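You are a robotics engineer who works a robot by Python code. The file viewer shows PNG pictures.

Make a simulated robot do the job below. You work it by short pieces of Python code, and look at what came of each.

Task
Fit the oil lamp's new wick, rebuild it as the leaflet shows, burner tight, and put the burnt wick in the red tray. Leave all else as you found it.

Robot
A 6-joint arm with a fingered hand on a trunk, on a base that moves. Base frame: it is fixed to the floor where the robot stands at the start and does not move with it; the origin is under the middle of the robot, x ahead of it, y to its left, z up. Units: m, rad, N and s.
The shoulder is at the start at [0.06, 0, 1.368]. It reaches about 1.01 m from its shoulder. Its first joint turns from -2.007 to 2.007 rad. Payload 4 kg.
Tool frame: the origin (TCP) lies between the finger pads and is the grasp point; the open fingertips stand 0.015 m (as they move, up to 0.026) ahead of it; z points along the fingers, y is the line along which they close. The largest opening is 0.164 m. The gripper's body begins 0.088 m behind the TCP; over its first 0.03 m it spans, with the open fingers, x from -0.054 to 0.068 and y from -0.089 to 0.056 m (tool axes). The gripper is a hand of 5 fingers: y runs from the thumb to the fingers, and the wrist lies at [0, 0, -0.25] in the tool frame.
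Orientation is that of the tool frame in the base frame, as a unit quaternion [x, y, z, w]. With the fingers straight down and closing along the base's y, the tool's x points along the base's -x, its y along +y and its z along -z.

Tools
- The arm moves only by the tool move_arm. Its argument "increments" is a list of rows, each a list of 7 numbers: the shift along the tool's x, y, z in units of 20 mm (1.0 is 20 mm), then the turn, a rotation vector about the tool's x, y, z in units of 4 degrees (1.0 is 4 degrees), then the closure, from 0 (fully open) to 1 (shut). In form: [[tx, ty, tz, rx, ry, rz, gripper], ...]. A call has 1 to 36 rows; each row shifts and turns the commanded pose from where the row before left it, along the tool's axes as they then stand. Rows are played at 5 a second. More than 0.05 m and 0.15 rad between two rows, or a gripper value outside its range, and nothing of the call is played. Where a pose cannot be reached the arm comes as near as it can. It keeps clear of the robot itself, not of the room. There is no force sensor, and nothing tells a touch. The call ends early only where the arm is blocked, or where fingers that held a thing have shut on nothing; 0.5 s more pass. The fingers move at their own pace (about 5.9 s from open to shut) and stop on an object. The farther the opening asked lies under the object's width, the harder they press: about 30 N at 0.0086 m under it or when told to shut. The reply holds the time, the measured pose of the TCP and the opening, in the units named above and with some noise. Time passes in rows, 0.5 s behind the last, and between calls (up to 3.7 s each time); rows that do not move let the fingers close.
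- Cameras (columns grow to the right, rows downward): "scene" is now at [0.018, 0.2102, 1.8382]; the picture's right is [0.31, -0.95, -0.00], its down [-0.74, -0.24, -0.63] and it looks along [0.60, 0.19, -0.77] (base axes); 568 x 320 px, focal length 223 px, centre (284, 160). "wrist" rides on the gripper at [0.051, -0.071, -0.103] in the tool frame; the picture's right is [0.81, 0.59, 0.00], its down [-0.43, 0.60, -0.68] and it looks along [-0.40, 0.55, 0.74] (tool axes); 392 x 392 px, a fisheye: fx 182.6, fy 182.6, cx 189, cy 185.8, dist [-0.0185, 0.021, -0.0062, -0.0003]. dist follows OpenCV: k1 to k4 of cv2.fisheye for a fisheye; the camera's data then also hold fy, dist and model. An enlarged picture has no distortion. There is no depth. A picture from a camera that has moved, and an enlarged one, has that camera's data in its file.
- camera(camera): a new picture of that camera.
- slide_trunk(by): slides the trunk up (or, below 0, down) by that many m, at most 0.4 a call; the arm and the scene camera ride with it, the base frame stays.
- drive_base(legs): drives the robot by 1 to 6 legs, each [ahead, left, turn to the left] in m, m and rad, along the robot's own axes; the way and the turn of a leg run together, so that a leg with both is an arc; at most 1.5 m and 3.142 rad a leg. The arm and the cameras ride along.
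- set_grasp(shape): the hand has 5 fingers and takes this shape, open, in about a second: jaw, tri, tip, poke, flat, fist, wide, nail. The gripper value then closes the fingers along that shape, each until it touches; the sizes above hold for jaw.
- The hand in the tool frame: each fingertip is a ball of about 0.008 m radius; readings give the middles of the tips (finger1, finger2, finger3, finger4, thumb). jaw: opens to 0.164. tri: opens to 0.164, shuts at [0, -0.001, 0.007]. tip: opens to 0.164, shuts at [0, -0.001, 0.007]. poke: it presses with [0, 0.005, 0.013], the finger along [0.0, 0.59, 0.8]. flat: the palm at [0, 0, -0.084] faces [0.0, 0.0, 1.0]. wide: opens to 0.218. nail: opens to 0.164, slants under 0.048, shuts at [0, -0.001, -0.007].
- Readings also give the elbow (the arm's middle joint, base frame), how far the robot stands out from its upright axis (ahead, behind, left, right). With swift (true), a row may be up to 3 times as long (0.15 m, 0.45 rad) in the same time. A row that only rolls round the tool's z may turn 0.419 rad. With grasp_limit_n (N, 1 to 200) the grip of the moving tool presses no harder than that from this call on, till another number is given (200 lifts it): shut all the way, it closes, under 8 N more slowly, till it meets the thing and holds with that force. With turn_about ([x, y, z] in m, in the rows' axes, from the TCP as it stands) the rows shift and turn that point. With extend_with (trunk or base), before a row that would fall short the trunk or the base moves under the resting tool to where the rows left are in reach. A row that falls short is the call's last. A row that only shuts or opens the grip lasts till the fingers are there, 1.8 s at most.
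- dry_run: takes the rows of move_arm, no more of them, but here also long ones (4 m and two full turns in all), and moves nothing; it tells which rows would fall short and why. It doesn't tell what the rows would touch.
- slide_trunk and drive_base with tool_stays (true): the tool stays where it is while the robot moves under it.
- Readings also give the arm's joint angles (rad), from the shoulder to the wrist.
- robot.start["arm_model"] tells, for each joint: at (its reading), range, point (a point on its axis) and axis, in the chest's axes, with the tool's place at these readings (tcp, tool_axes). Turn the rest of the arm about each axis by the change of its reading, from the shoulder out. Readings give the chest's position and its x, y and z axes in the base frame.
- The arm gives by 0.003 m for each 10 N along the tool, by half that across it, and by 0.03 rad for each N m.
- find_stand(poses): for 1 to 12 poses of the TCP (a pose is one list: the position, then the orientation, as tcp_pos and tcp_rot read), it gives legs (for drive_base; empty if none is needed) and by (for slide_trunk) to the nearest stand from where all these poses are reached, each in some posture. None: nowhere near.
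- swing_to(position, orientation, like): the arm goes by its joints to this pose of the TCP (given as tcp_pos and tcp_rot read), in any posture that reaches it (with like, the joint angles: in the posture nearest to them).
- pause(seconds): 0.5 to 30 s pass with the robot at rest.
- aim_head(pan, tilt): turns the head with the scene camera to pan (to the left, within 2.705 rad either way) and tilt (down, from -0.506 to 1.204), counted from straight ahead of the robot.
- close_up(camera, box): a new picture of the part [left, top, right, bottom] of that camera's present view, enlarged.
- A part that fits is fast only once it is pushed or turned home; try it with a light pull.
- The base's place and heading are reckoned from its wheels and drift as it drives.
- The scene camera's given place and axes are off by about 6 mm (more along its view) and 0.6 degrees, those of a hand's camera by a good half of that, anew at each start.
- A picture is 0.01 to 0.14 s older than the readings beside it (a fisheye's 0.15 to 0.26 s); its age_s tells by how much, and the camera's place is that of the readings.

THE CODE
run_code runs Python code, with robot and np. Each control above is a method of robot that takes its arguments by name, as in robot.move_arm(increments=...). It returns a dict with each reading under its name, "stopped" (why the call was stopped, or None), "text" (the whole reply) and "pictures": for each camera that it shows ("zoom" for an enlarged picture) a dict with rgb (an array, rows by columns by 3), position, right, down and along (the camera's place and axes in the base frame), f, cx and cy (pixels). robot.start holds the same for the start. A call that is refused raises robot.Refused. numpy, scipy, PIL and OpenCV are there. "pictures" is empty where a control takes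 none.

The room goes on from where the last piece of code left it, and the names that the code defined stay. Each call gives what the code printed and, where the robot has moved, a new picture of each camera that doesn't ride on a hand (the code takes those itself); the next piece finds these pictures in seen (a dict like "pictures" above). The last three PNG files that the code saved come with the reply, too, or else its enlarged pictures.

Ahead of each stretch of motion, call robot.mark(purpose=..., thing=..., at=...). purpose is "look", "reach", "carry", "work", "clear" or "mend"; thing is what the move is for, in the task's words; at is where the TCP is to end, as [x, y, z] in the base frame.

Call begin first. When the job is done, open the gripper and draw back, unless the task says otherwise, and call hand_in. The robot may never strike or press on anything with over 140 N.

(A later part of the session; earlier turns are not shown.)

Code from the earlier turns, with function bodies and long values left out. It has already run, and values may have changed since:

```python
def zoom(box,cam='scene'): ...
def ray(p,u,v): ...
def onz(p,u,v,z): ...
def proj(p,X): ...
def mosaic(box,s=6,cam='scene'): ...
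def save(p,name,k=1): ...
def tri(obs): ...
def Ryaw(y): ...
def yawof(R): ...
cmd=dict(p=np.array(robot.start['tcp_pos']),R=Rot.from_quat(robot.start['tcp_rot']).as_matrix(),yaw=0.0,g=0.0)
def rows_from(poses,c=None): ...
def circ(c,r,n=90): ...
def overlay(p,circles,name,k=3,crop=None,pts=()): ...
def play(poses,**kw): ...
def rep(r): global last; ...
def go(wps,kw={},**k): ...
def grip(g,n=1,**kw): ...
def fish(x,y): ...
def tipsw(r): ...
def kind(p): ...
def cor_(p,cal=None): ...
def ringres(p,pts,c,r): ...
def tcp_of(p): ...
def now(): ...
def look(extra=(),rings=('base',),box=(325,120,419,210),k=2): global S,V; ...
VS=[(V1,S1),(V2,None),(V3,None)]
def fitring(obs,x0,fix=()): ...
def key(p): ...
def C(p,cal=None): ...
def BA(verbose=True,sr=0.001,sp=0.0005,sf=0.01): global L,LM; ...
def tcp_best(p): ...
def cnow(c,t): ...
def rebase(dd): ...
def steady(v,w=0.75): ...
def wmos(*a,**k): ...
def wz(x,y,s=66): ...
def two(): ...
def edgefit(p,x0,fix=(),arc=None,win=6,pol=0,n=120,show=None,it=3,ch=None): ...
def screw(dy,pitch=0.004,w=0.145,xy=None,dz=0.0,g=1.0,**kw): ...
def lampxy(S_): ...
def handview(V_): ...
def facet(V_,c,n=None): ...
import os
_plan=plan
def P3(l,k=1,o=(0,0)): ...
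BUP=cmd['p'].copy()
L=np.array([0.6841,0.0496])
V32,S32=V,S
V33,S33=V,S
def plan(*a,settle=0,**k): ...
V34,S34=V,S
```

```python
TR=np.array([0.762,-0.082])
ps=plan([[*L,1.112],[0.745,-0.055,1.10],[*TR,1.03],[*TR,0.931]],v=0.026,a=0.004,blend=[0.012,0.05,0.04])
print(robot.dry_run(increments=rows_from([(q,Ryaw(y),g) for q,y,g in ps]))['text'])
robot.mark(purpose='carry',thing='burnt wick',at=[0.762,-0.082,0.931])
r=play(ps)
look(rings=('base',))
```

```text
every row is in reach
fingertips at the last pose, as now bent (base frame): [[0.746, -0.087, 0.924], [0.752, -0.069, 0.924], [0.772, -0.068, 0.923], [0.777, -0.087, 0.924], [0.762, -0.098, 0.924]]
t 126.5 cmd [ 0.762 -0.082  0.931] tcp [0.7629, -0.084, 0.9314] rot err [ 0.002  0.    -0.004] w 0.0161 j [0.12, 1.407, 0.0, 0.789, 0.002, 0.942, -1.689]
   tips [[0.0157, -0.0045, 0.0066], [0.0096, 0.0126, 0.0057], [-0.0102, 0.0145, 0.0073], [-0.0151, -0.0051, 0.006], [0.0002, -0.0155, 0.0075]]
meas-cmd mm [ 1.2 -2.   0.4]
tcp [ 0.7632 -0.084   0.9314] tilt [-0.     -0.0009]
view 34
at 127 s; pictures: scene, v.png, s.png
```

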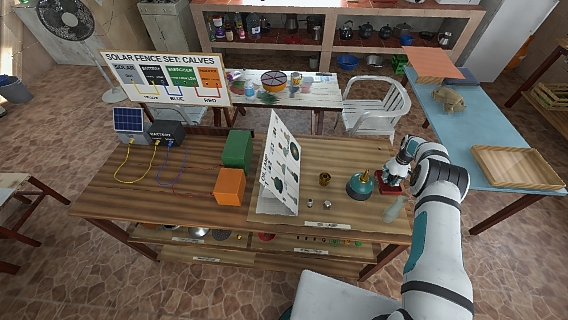

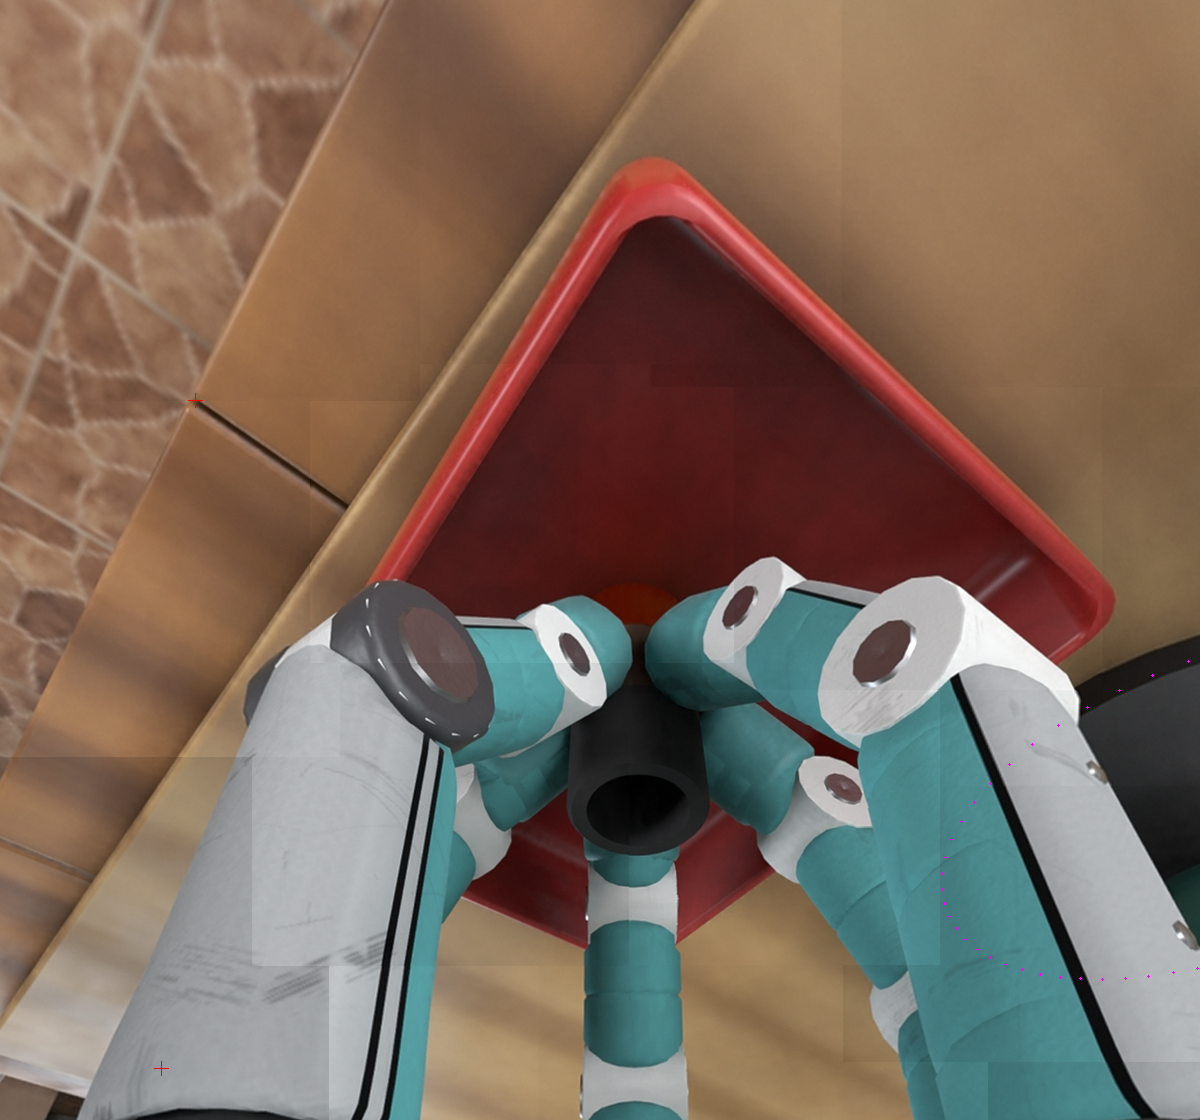

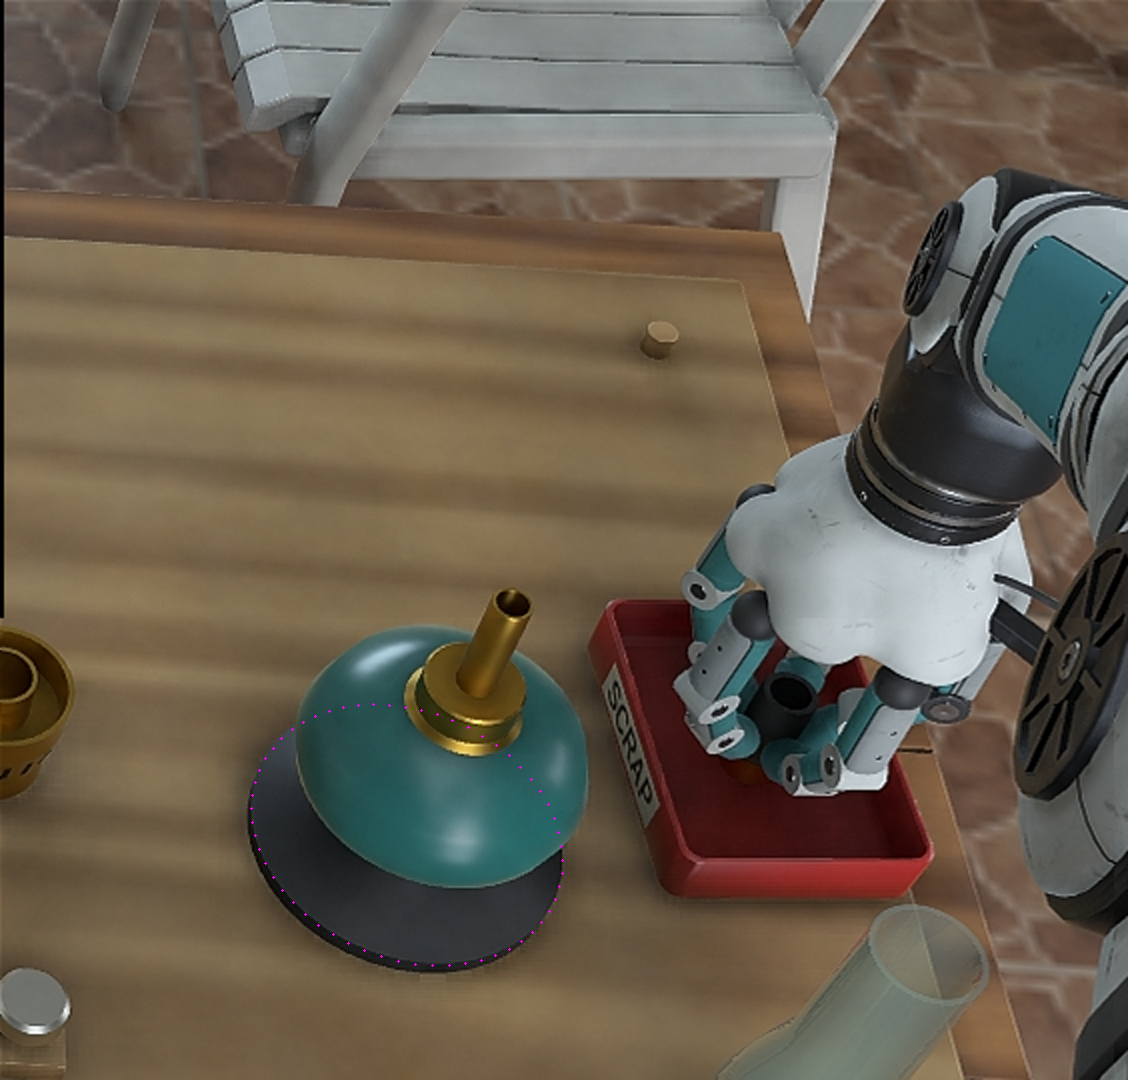

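```python
p=cmd['p']+[0,0,-0.0015]
r=play([(p,0,1.0)])
robot.mark(purpose='clear',thing='burnt wick',at=[0.762,-0.082,0.93])
r=grip(0.79)
NW=np.array([0.5287,0.2582])
t=NW-[0.0008,0.0006]
robot.mark(purpose='reach',thing='new wick',at=[0.5287,0.2582,0.927])
r=go([[*TR,1.10],[0.68,0.04,1.135],[*t,1.085],[*t,0.965]],v=0.036,a=0.007,blend=[0.06,0.06,0.07],g=0.76,settle=1)
look(rings=('base',),extra=[([*NW,0.9425],0.0079),([*NW,0.893],0.0115)],box=(275,165,369,225))
```

```text
t 126.9 cmd [ 0.762  -0.082   0.9295] tcp [0.7627, -0.0839, 0.9312] rot err [ 0.002  0.    -0.004] w 0.0163 j [0.12, 1.405, 0.0, 0.792, 0.002, 0.939, -1.689]
   tips [[0.0157, -0.0045, 0.0066], [0.0096, 0.0126, 0.0057], [-0.0102, 0.0145, 0.0073], [-0.0151, -0.0051, 0.006], [0.0002, -0.0155, 0.0075]]
t 128.8 cmd [ 0.762  -0.082   0.9295] tcp [0.7619, -0.0833, 0.9282] rot err [ 0.002  0.    -0.004] w 0.0335 j [0.12, 1.41, 0.0, 0.789, 0.002, 0.939, -1.689]
   tips [[0.0237, -0.0084, 0.0069], [0.0153, 0.0199, 0.0076], [-0.0142, 0.0211, 0.0071], [-0.0242, -0.0076, 0.0069], [-0.0004, -0.0246, 0.0071]]
t 133.9 cmd [0.5279 0.2576 0.965 ] tcp [0.5277, 0.2567, 0.9641] rot err [ 0.002  0.    -0.004] w 0.0369 j [-0.501, 0.916, 0.0, 1.726, 0.002, 0.496, -1.068]
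   tips [[0.0254, -0.0076, 0.0069], [0.0168, 0.0224, 0.0068], [-0.0162, 0.0229, 0.0061], [-0.026, -0.0084, 0.0064], [0.0, -0.0272, 0.0069]]
meas-cmd mm [-0.7 -0.1 -0.6]
tcp [0.5277 0.2576 0.9648] tilt [-0.0012  0.0008]
view 35
at 134 s; pictures: scene, v.png, s.png
```

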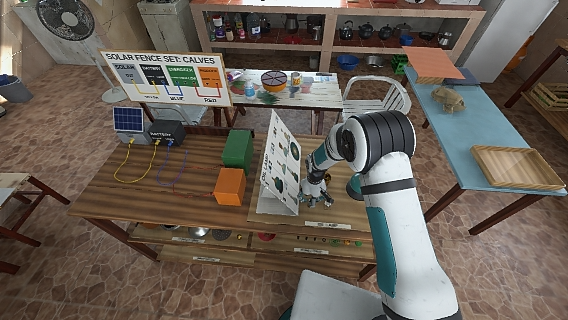

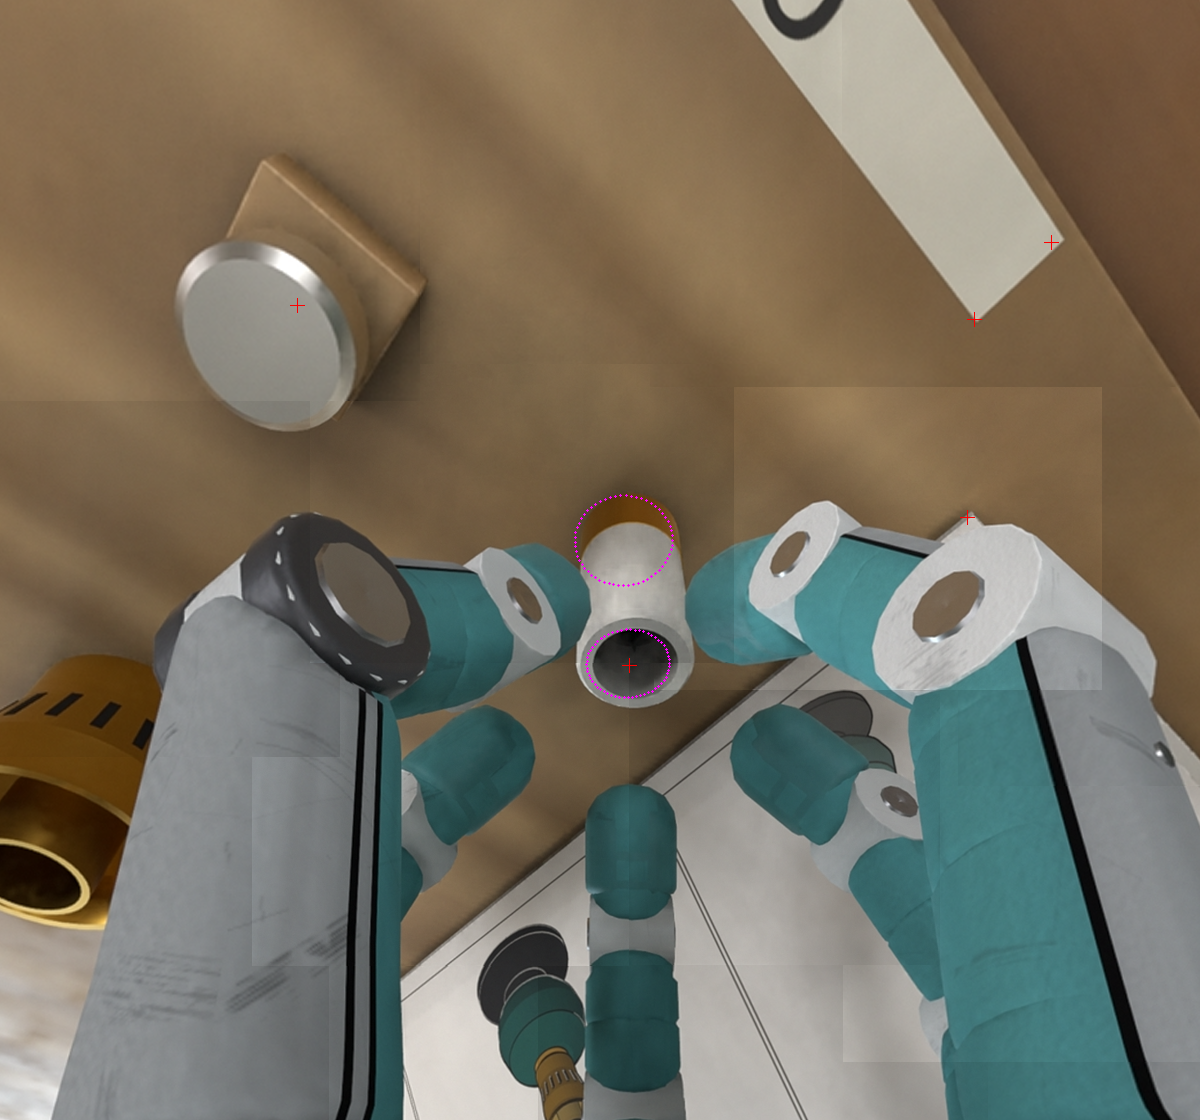

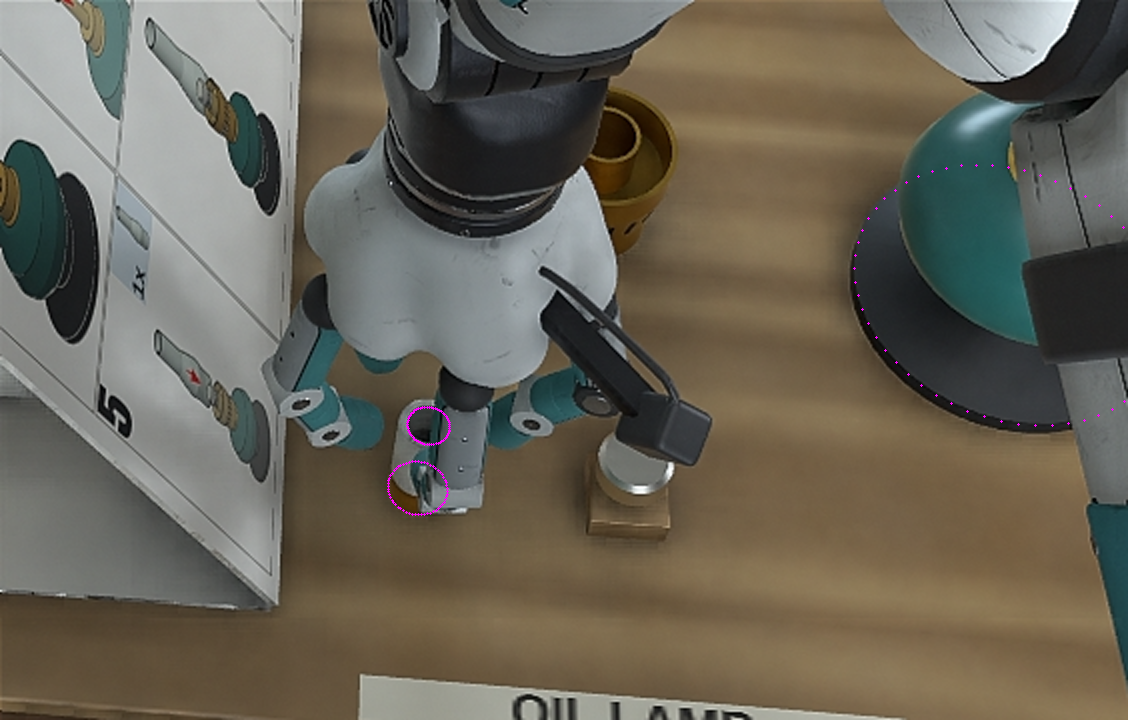

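```python
V36,S36=VS[35]
h34=handview(V34);h36=handview(V36)
g=np.clip(V34['rgb'][560:880,500:780].astype(float)*1.0,0,255);g=(255*(g/255)**0.5).astype(np.uint8)
save(np.hstack([g,V36['rgb'][440:760,500:780]]),'a.png',3)
a=edgefit(h36,[0,0.001,-0.0225,0.0079],fix=(2,),win=6,pol=1,it=4);print('new top',a[0]*1000,a[1])
a=edgefit(h36,a[0],fix=(),win=3,pol=1,it=4);print('new top free',a[0]*1000,a[1])
b=edgefit(h34,[0,0.001,0.0155,0.0079],fix=(2,),win=6,pol=1,it=4);print('old top',b[0]*1000,b[1])
b=edgefit(h34,b[0],fix=(),win=3,pol=1,it=4);print('old top free',b[0]*1000,b[1])
for hh,z in((h36,-0.0225),(h34,0.0155)):
    a=edgefit(hh,[0,0.001,z,0.0078],fix=(3,),win=6,pol=1,it=5);print('r fixed',a[0]*1000,a[1])
```

```text
new top [  0.0359   1.5115 -22.5      8.0754] 0.4
new top free [  1.697    4.1063 -26.8055   8.3518] 0.39
old top [ 1.4255  1.5471 15.5     7.4059] 3.47
old top free [-45.9317 -70.84    98.979    0.3201] 1.99
r fixed [ -1.6203  -1.0838 -18.1893   7.8   ] 0.4
r fixed [ 3.6411  5.0582 11.5334  7.8   ] 3.57
at 134 s; pictures: a.png
```

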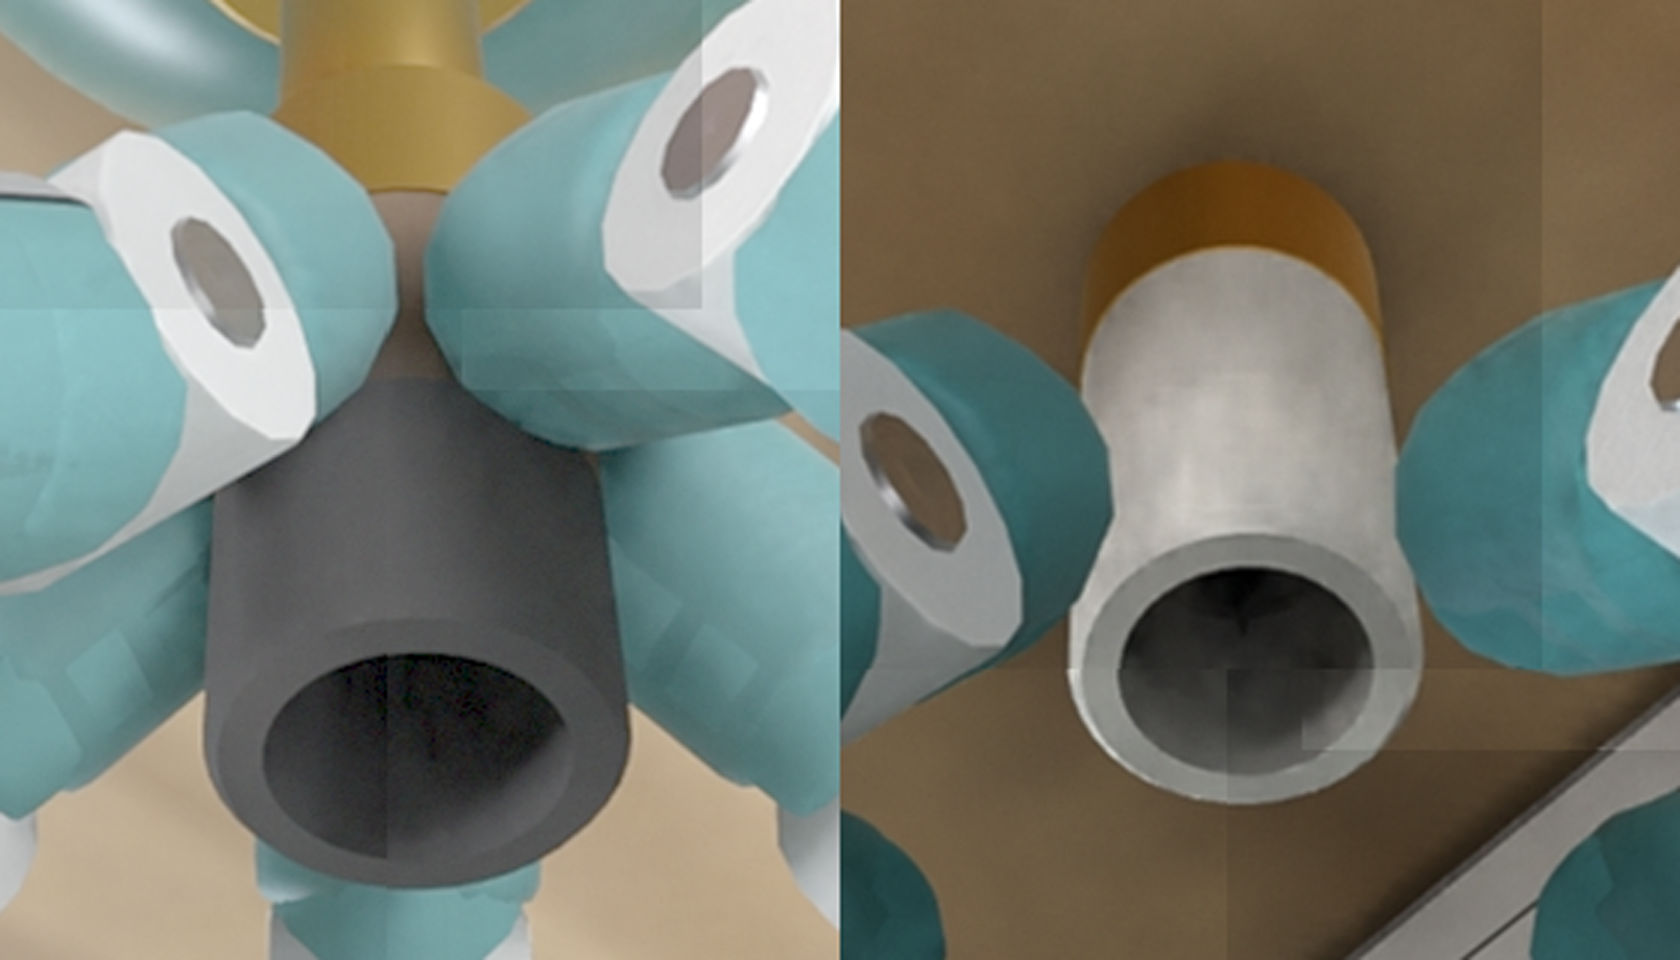

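```python
o=(500,560)
old=fitring([(h34,P3([(263,760),(573,760),(418,653),(418,860)],3,o))],[0,0,0.0155,0.008],fix=(2,));print(old[0]*1000,old[1])
print(fitring([(h34,P3([(263,760),(573,760),(418,653),(418,860)],3,o))],[0,0,0.0155,0.008075],fix=(3,))[0]*1000)
dxy=np.array([0.00004,0.0015])-old[0][:2];print(dxy)
t=cmd['p'][:2]+np.clip(dxy,-0.0015,0.0015)
r=go([[*t,0.95],[*t,0.9273]],v=0.012,a=0.004,g=0.79,settle=1)
look(rings=('base',),box=(275,165,369,225));V37,S37=V,S
save(np.hstack([g,V['rgb'][560:880,500:780]]),'a.png',3)
h=handview(V);a=edgefit(h,[0,0.001,0.0155,0.008075],fix=(3,),win=8,pol=1,it=5);print(a[0]*1000,a[1])
```

```text
[ 1.1375  2.3793 15.5     7.9433] 1.01
[ 1.9522  3.6458 14.0556  8.075 ]
[-0.0011 -0.0009]
t 135.5 cmd [0.5268 0.2567 0.9273] tcp [0.5276, 0.2559, 0.926] rot err [ 0.002  0.    -0.004] w 0.0334 j [-0.501, 1.005, 0.0, 1.688, 0.002, 0.447, -1.07]
   tips [[0.0241, -0.0084, 0.0071], [0.0147, 0.0204, 0.0075], [-0.0154, 0.02, 0.0069], [-0.0246, -0.0077, 0.0063], [-0.0007, -0.0249, 0.0073]]
meas-cmd mm [ 0.1 -0.7 -1.5]
tcp [0.5268 0.2565 0.9269] tilt [-0.0012 -0.0006]
view 36
[ 2.3578  2.1591 15.5542  8.075 ] 0.47
at 136 s; pictures: scene, v.png, s.png, a.png
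```

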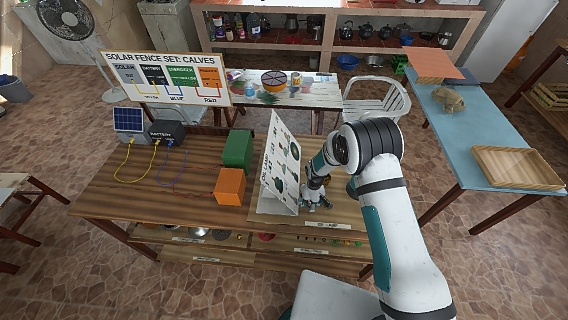

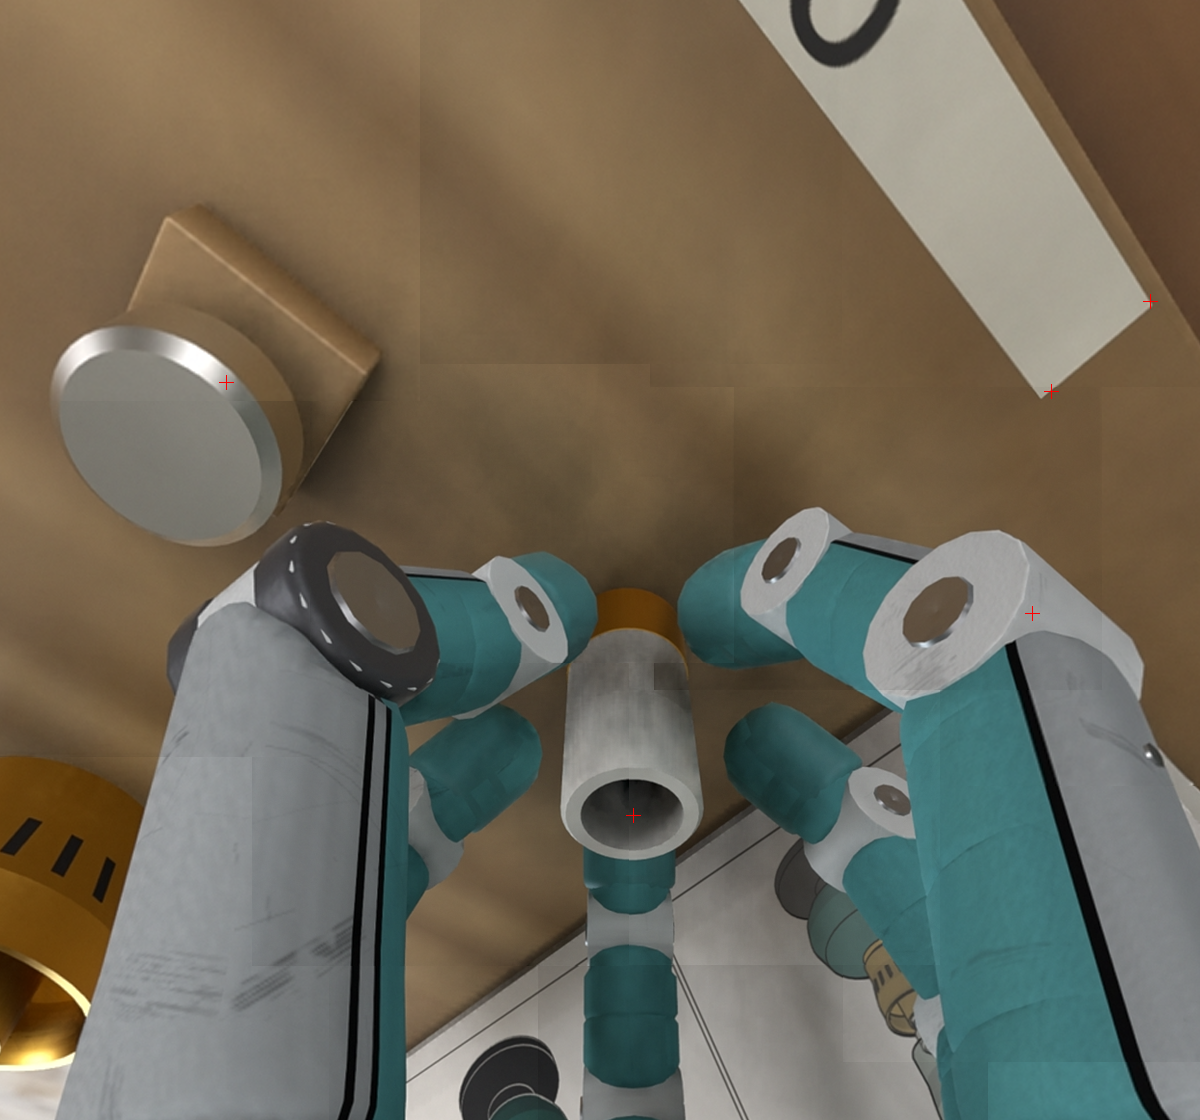

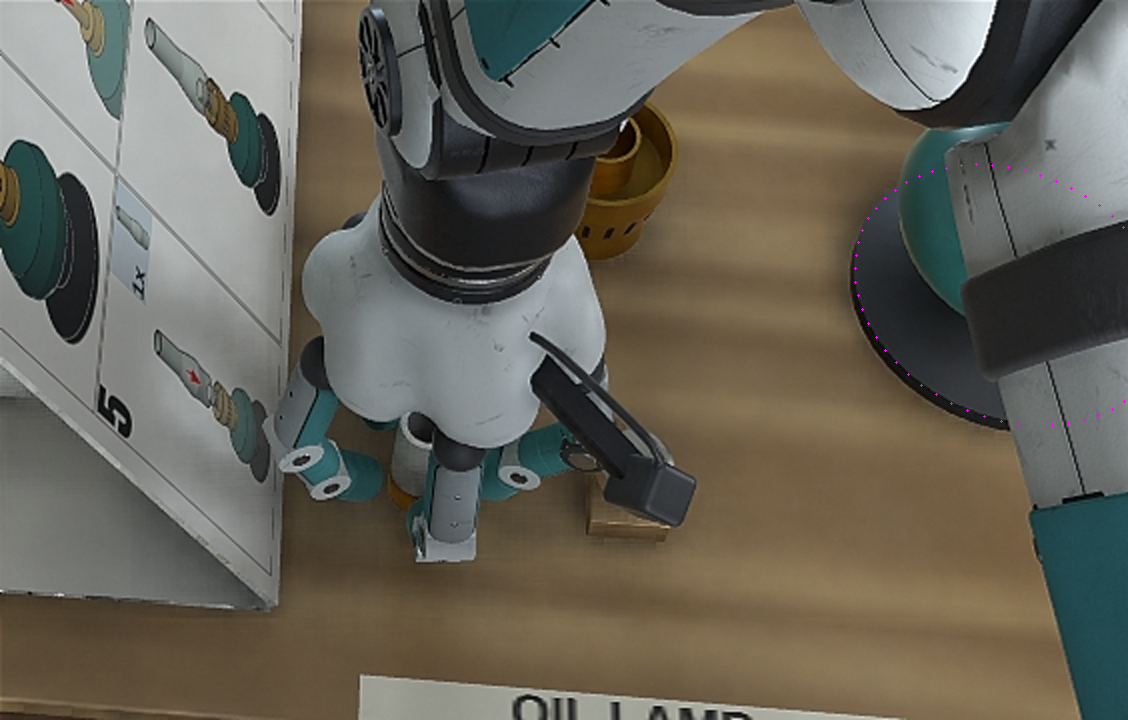

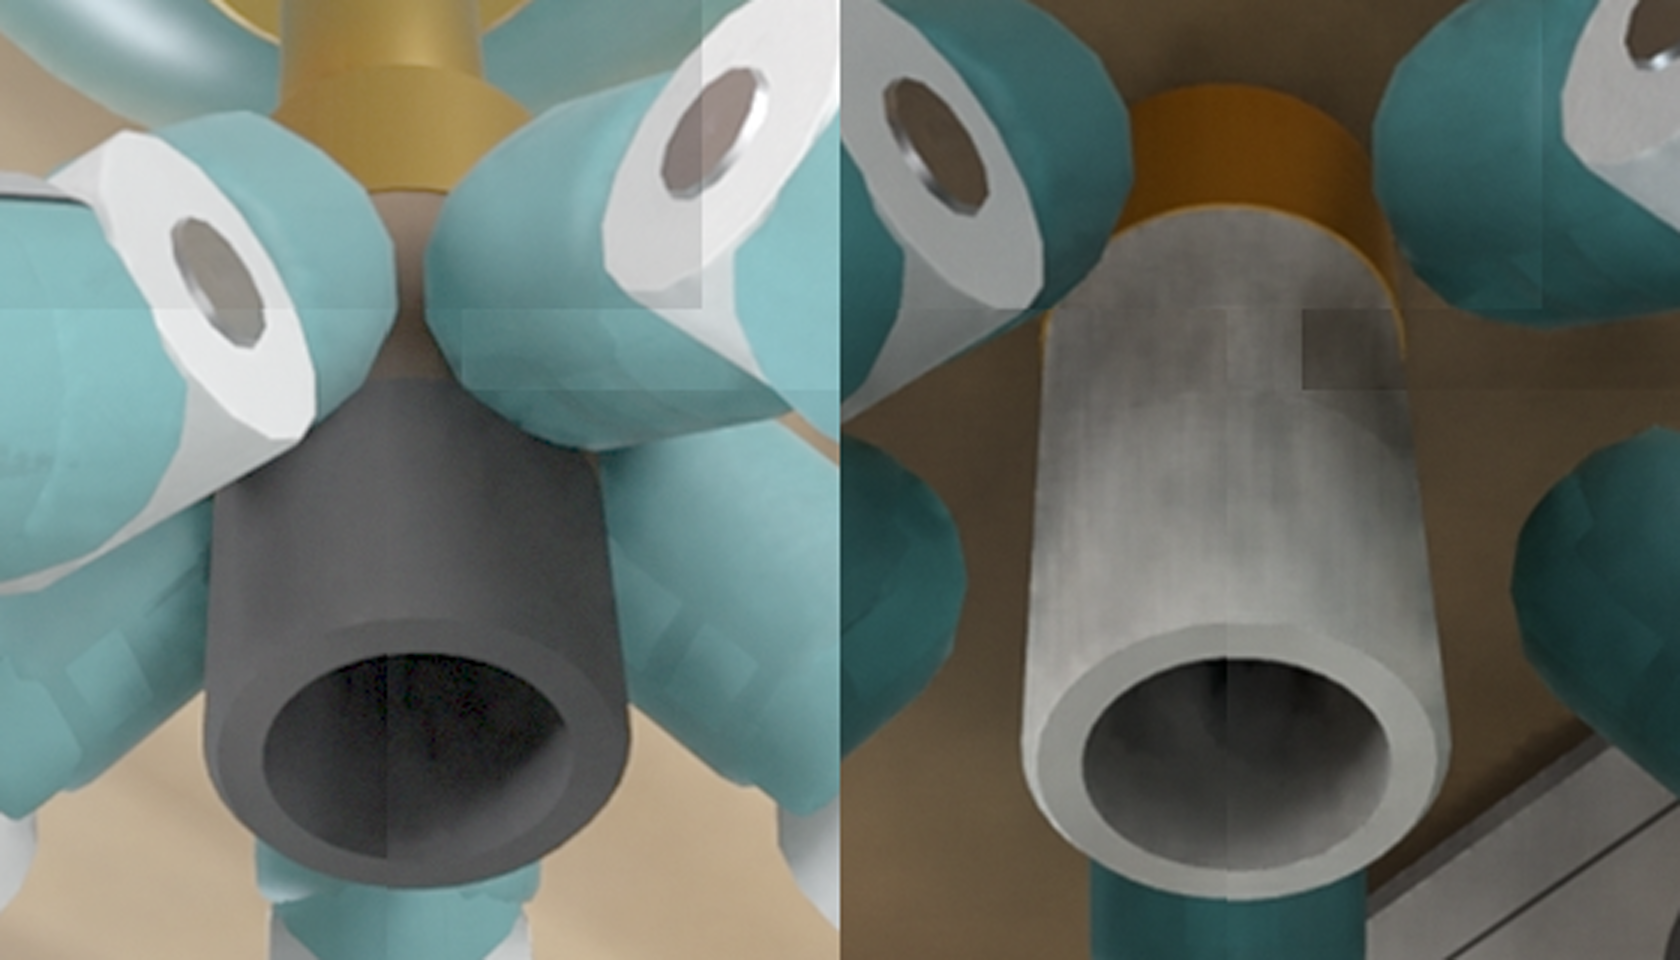

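```python
p=cmd['p']+[0.001,0.0001,0.0002]
r=play([(p,0,0.80),(p,0,1.0),(p,0,1.0)],grasp_limit_n=10)
look(rings=('base',),box=(275,165,369,225));V38,S38=V,S;os.remove('s.png');os.remove('v.png')
save(np.hstack([V37['rgb'][560:880,500:780],V['rgb'][560:880,500:780]]),'a.png',3)
def wickhand(V_):
    h=handview(V_);a=edgefit(h,[0.0015,0.002,0.0155,0.008075],fix=(2,),win=8,pol=1,it=5,arc=[(-100,100)])
    b=edgefit(h,[0.0015,0.002,-0.0335,0.0112],fix=(2,3),win=6,pol=-1,ch=[1,0,-2.],it=5,arc=[(-35,35)])
    print('top',a[0]*1000,a[1],'bottom',b[0]*1000,b[1]);return a[0],b[0]
wickhand(V37);wickhand(V38)
```

```text
t 137.0 cmd [0.5278 0.2568 0.9275] tcp [0.5269, 0.2567, 0.9262] rot err [ 0.002  0.    -0.004] w 0.0142 j [-0.501, 1.004, 0.0, 1.684, 0.002, 0.45, -1.07]
   tips [[0.0155, -0.0049, 0.0068], [0.01, 0.0139, 0.0058], [-0.0101, 0.0139, 0.0069], [-0.0151, -0.0047, 0.0061], [0.0005, -0.0144, 0.0067]]
meas-cmd mm [-1.6  0.3 -0.3]
tcp [0.5273 0.2569 0.9274] tilt [-0.0017  0.0005]
view 37
top [ 2.4199  2.179  15.5     8.0805] 0.36 bottom [  1.7367   1.5648 -33.5     11.2   ] 1.24
top [ 0.7394  2.8985 15.5     8.1017] 0.37 bottom [  0.1493   1.6816 -33.5     11.2   ] 0.4
at 137 s; pictures: scene, a.png
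```

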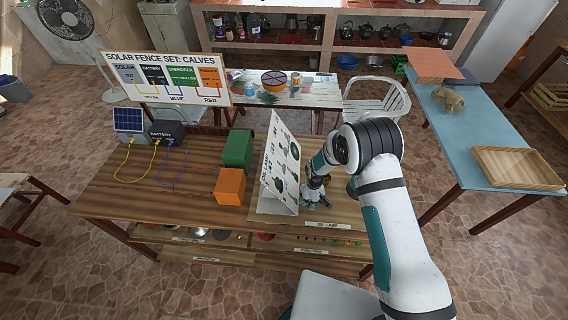

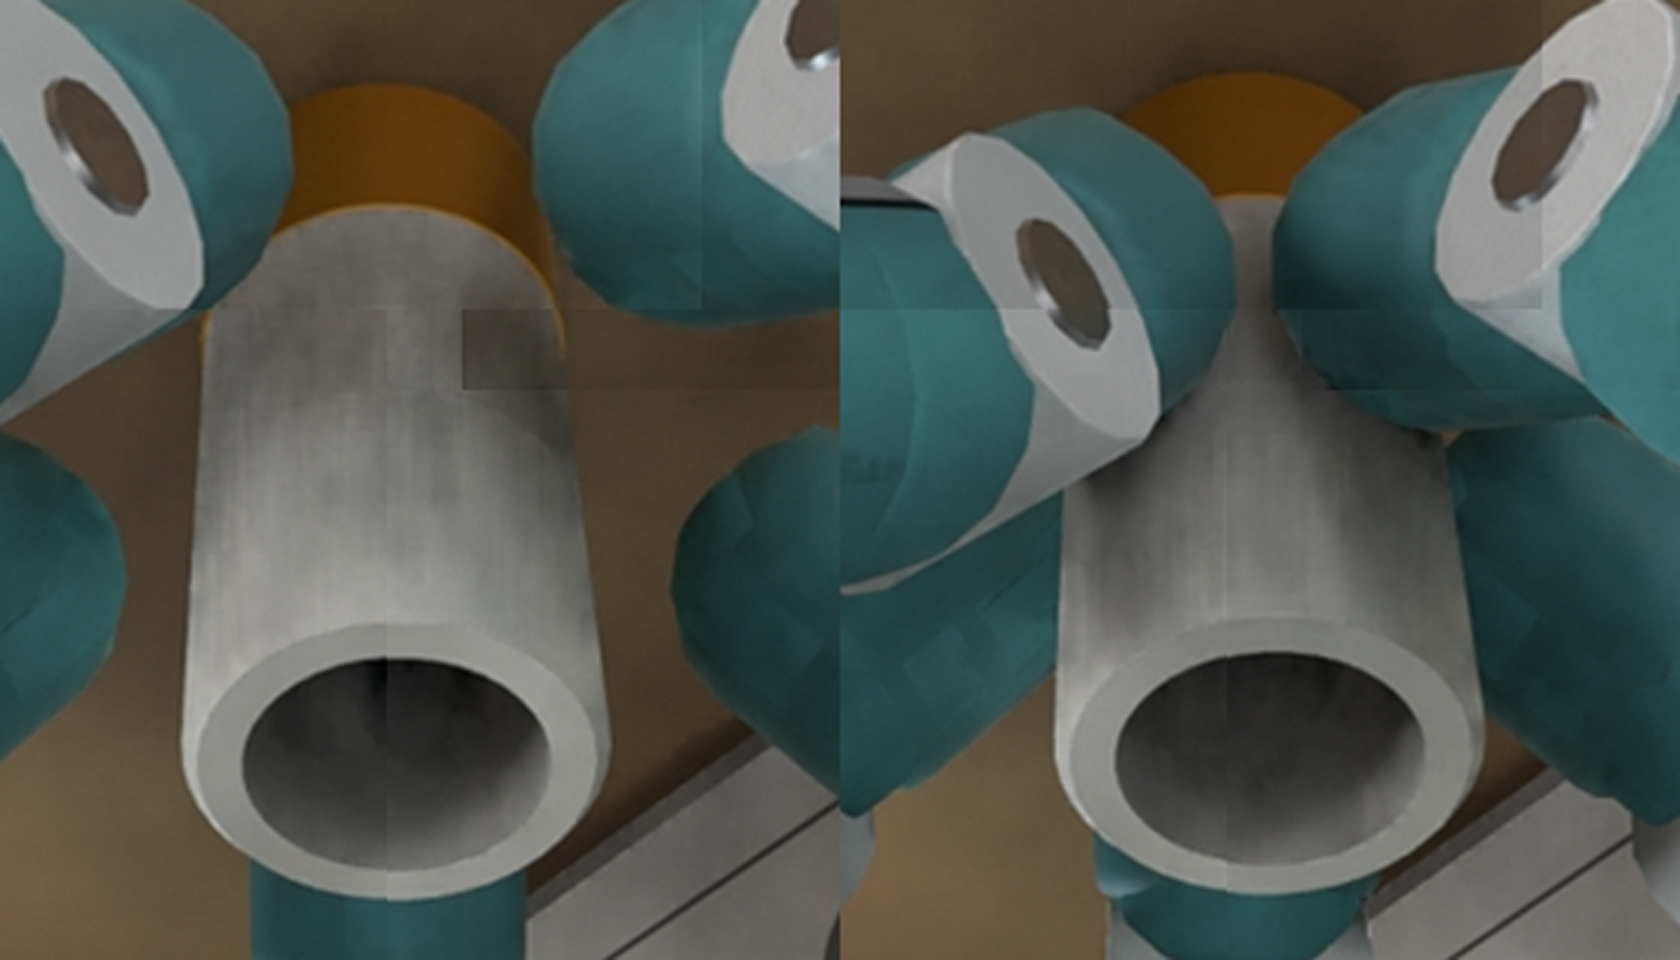

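```python
robot.mark(purpose='carry',thing='new wick',at=[float(L[0]),float(L[1]),1.04])
t=L+[0.0008,0.0]
r=go([[*cmd['p'][:2],1.04],[0.62,0.135,1.135],[*t,1.13],[*t,1.094]],v=0.03,a=0.006,blend=[0.06,0.05,0.025],settle=1)
look(rings=('base','tube'));V39,S39=V,S;os.remove('s.png');os.remove('v.png')
def gam(a,g=0.65):return (255*(a/255.)**g).astype(np.uint8)
save(gam(np.hstack([V34['rgb'][380:880,520:750],V['rgb'][380:880,520:750]])),'a.png',3)
save(gam(np.hstack([S34['rgb'][230:380,195:310],S['rgb'][230:380,195:310]])),'b.png',7)
wickhand(V)
def collar(V_,zt):
    h=handview(V_);a=edgefit(h,[0.001,0.001,0.9895-zt,0.0222],fix=(2,),win=9,pol=-1,ch=[1,0,-1.],it=5,arc=[(-75,75)]);print('flange',a[0]*1000,a[1]);return a[0]
collar(V32,1.04);collar(V33,1.04);collar(V34,1.094);collar(V39,1.094)
```

```text
t 141.0 cmd [0.6849 0.0496 1.094 ] tcp [0.6844, 0.05, 1.0926] rot err [ 0.002  0.    -0.002] w 0.0144 j [-0.077, 0.843, 0.0, 1.426, 0.002, 0.871, -1.492]
   tips [[0.0155, -0.0049, 0.0068], [0.0107, 0.0137, 0.0074], [-0.0101, 0.0139, 0.0069], [-0.0157, -0.0036, 0.006], [0.0005, -0.0144, 0.0067]]
meas-cmd mm [-0.4 -0.2 -1.3]
tcp [0.6848 0.0495 1.0936] tilt [-0.0002 -0.0002]
view 38
top [ 1.9775  3.968  15.5     9.3187] 3.88 bottom [ -0.0155   1.8472 -33.5     11.2   ] 3.0
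flange [  1.0756   0.5342 -50.5     21.8104] 1.28
flange [  0.9082   0.7954 -50.5     21.8877] 0.49
flange [   1.1519    1.4903 -104.5      21.9938] 0.38
flange [   0.136     0.3673 -104.5      21.8344] 0.41
at 141 s; pictures: scene, a.png, b.png
```

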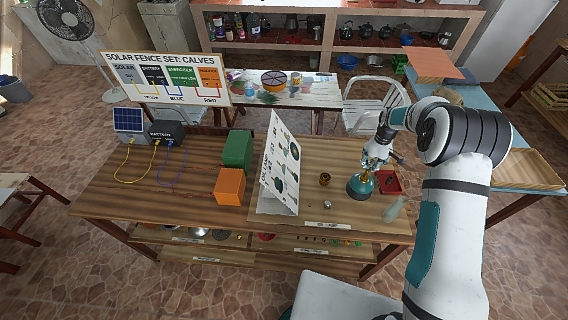

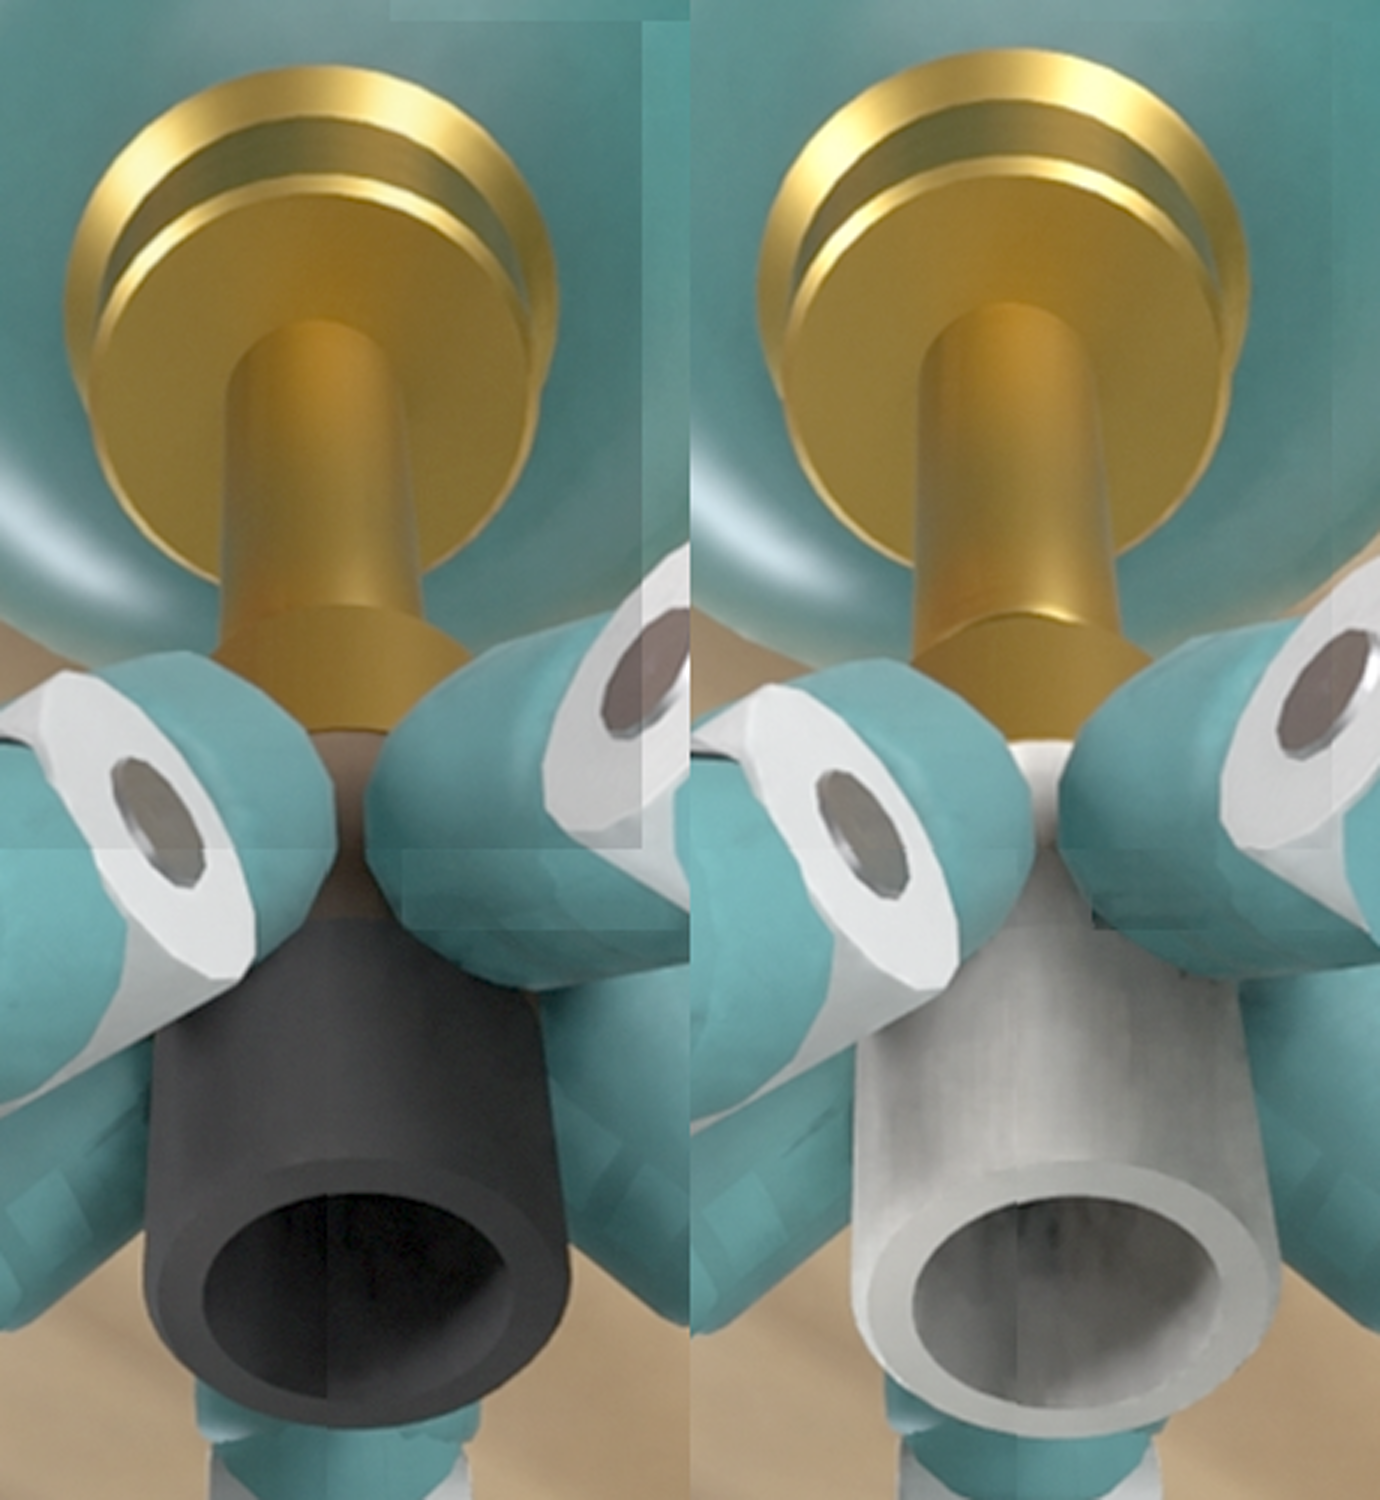

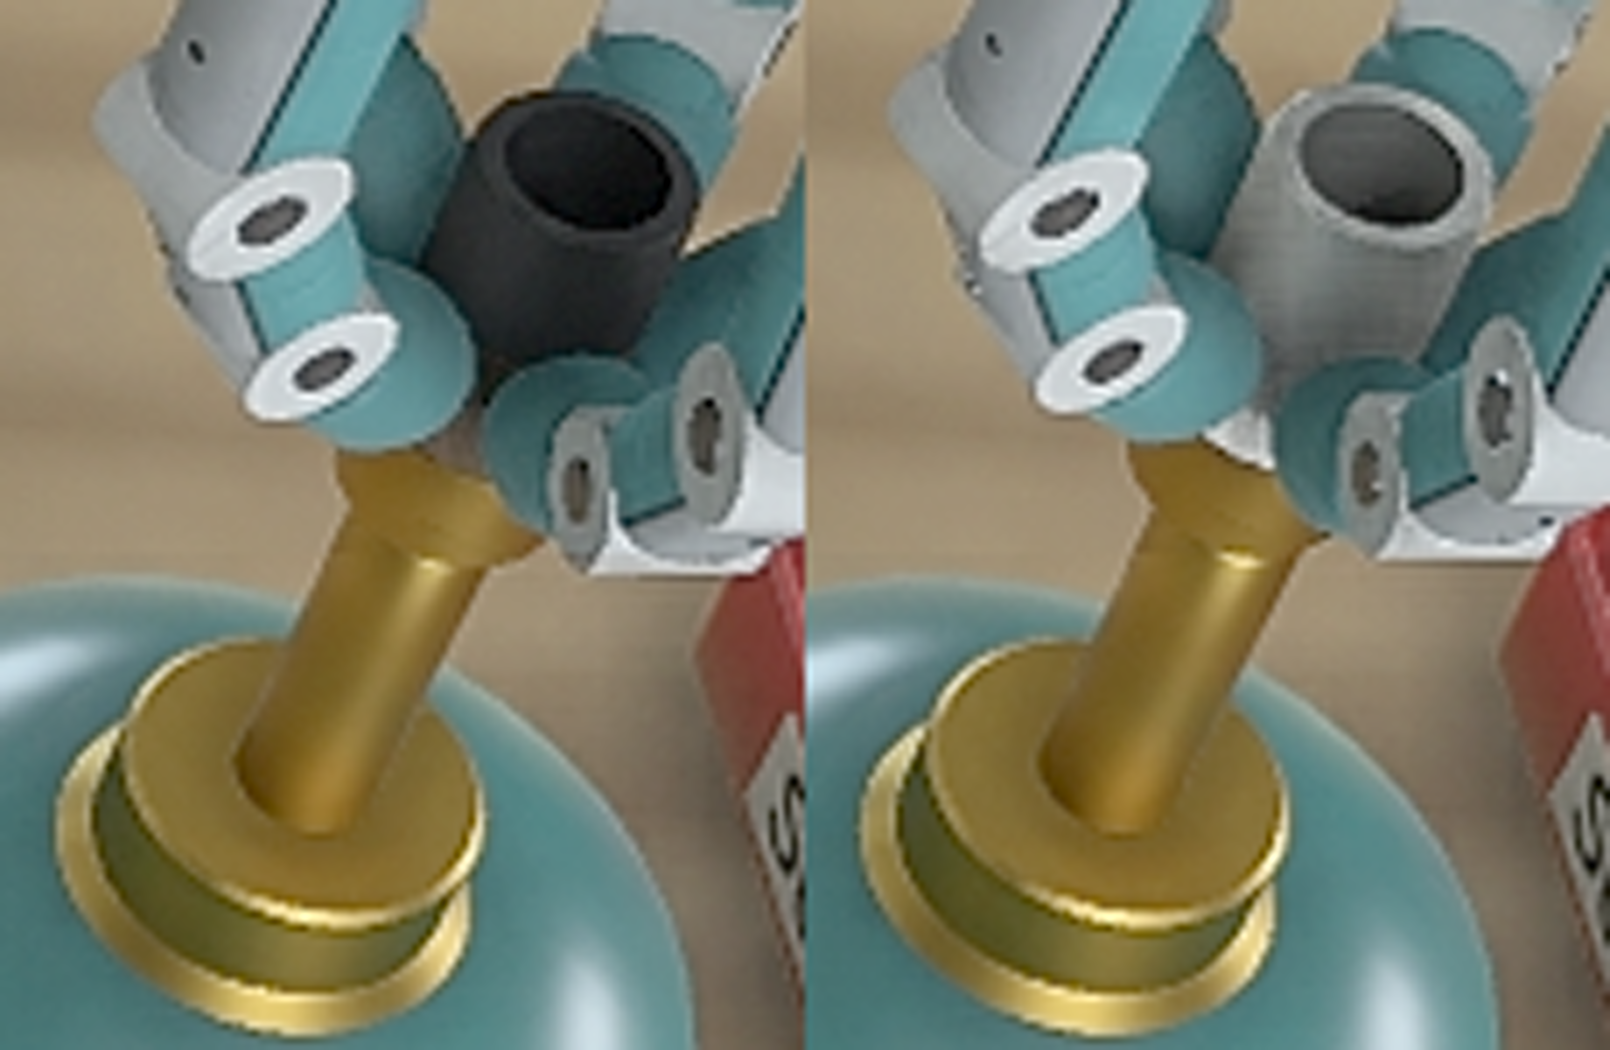

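```python
p=cmd['p']+[0.0002,-0.00145,0]
r=play([(p+[0,0,-0.0005],0,1.0),(p+[0,0,-0.0015],0,1.0),(p+[0,0,-0.003],0,1.0),(p+[0,0,-0.005],0,1.0),(p+[0,0,-0.0075],0,1.0),(p+[0,0,-0.010],0,1.0),(p+[0,0,-0.011],0,1.0)])
look(rings=('base','tube'));V40,S40=V,S;os.remove('s.png');os.remove('v.png')
save(gam(np.hstack([V39['rgb'][380:880,520:750],V['rgb'][380:880,520:750]])),'a.png',2)
save(gam(np.hstack([S39['rgb'][230:380,195:310],S['rgb'][230:380,195:310]])),'b.png',5)
collar(V,1.083)
```

```text
t 142.8 cmd [0.6851 0.0481 1.083 ] tcp [0.6852, 0.0475, 1.0817] rot err [ 0.002  0.    -0.004] w 0.0145 j [-0.075, 0.859, 0.0, 1.426, 0.002, 0.853, -1.494]
   tips [[0.0153, -0.004, 0.0073], [0.0107, 0.0137, 0.0074], [-0.0101, 0.0139, 0.0069], [-0.0157, -0.0036, 0.006], [0.0005, -0.0144, 0.0067]]
meas-cmd mm [-0.2  0.2 -1.4]
tcp [0.685  0.0482 1.0826] tilt [-0.0014  0.0001]
view 39
flange [ -0.7438   1.4494 -93.5     21.8032] 0.43
at 143 s; pictures: scene, a.png, b.png
```

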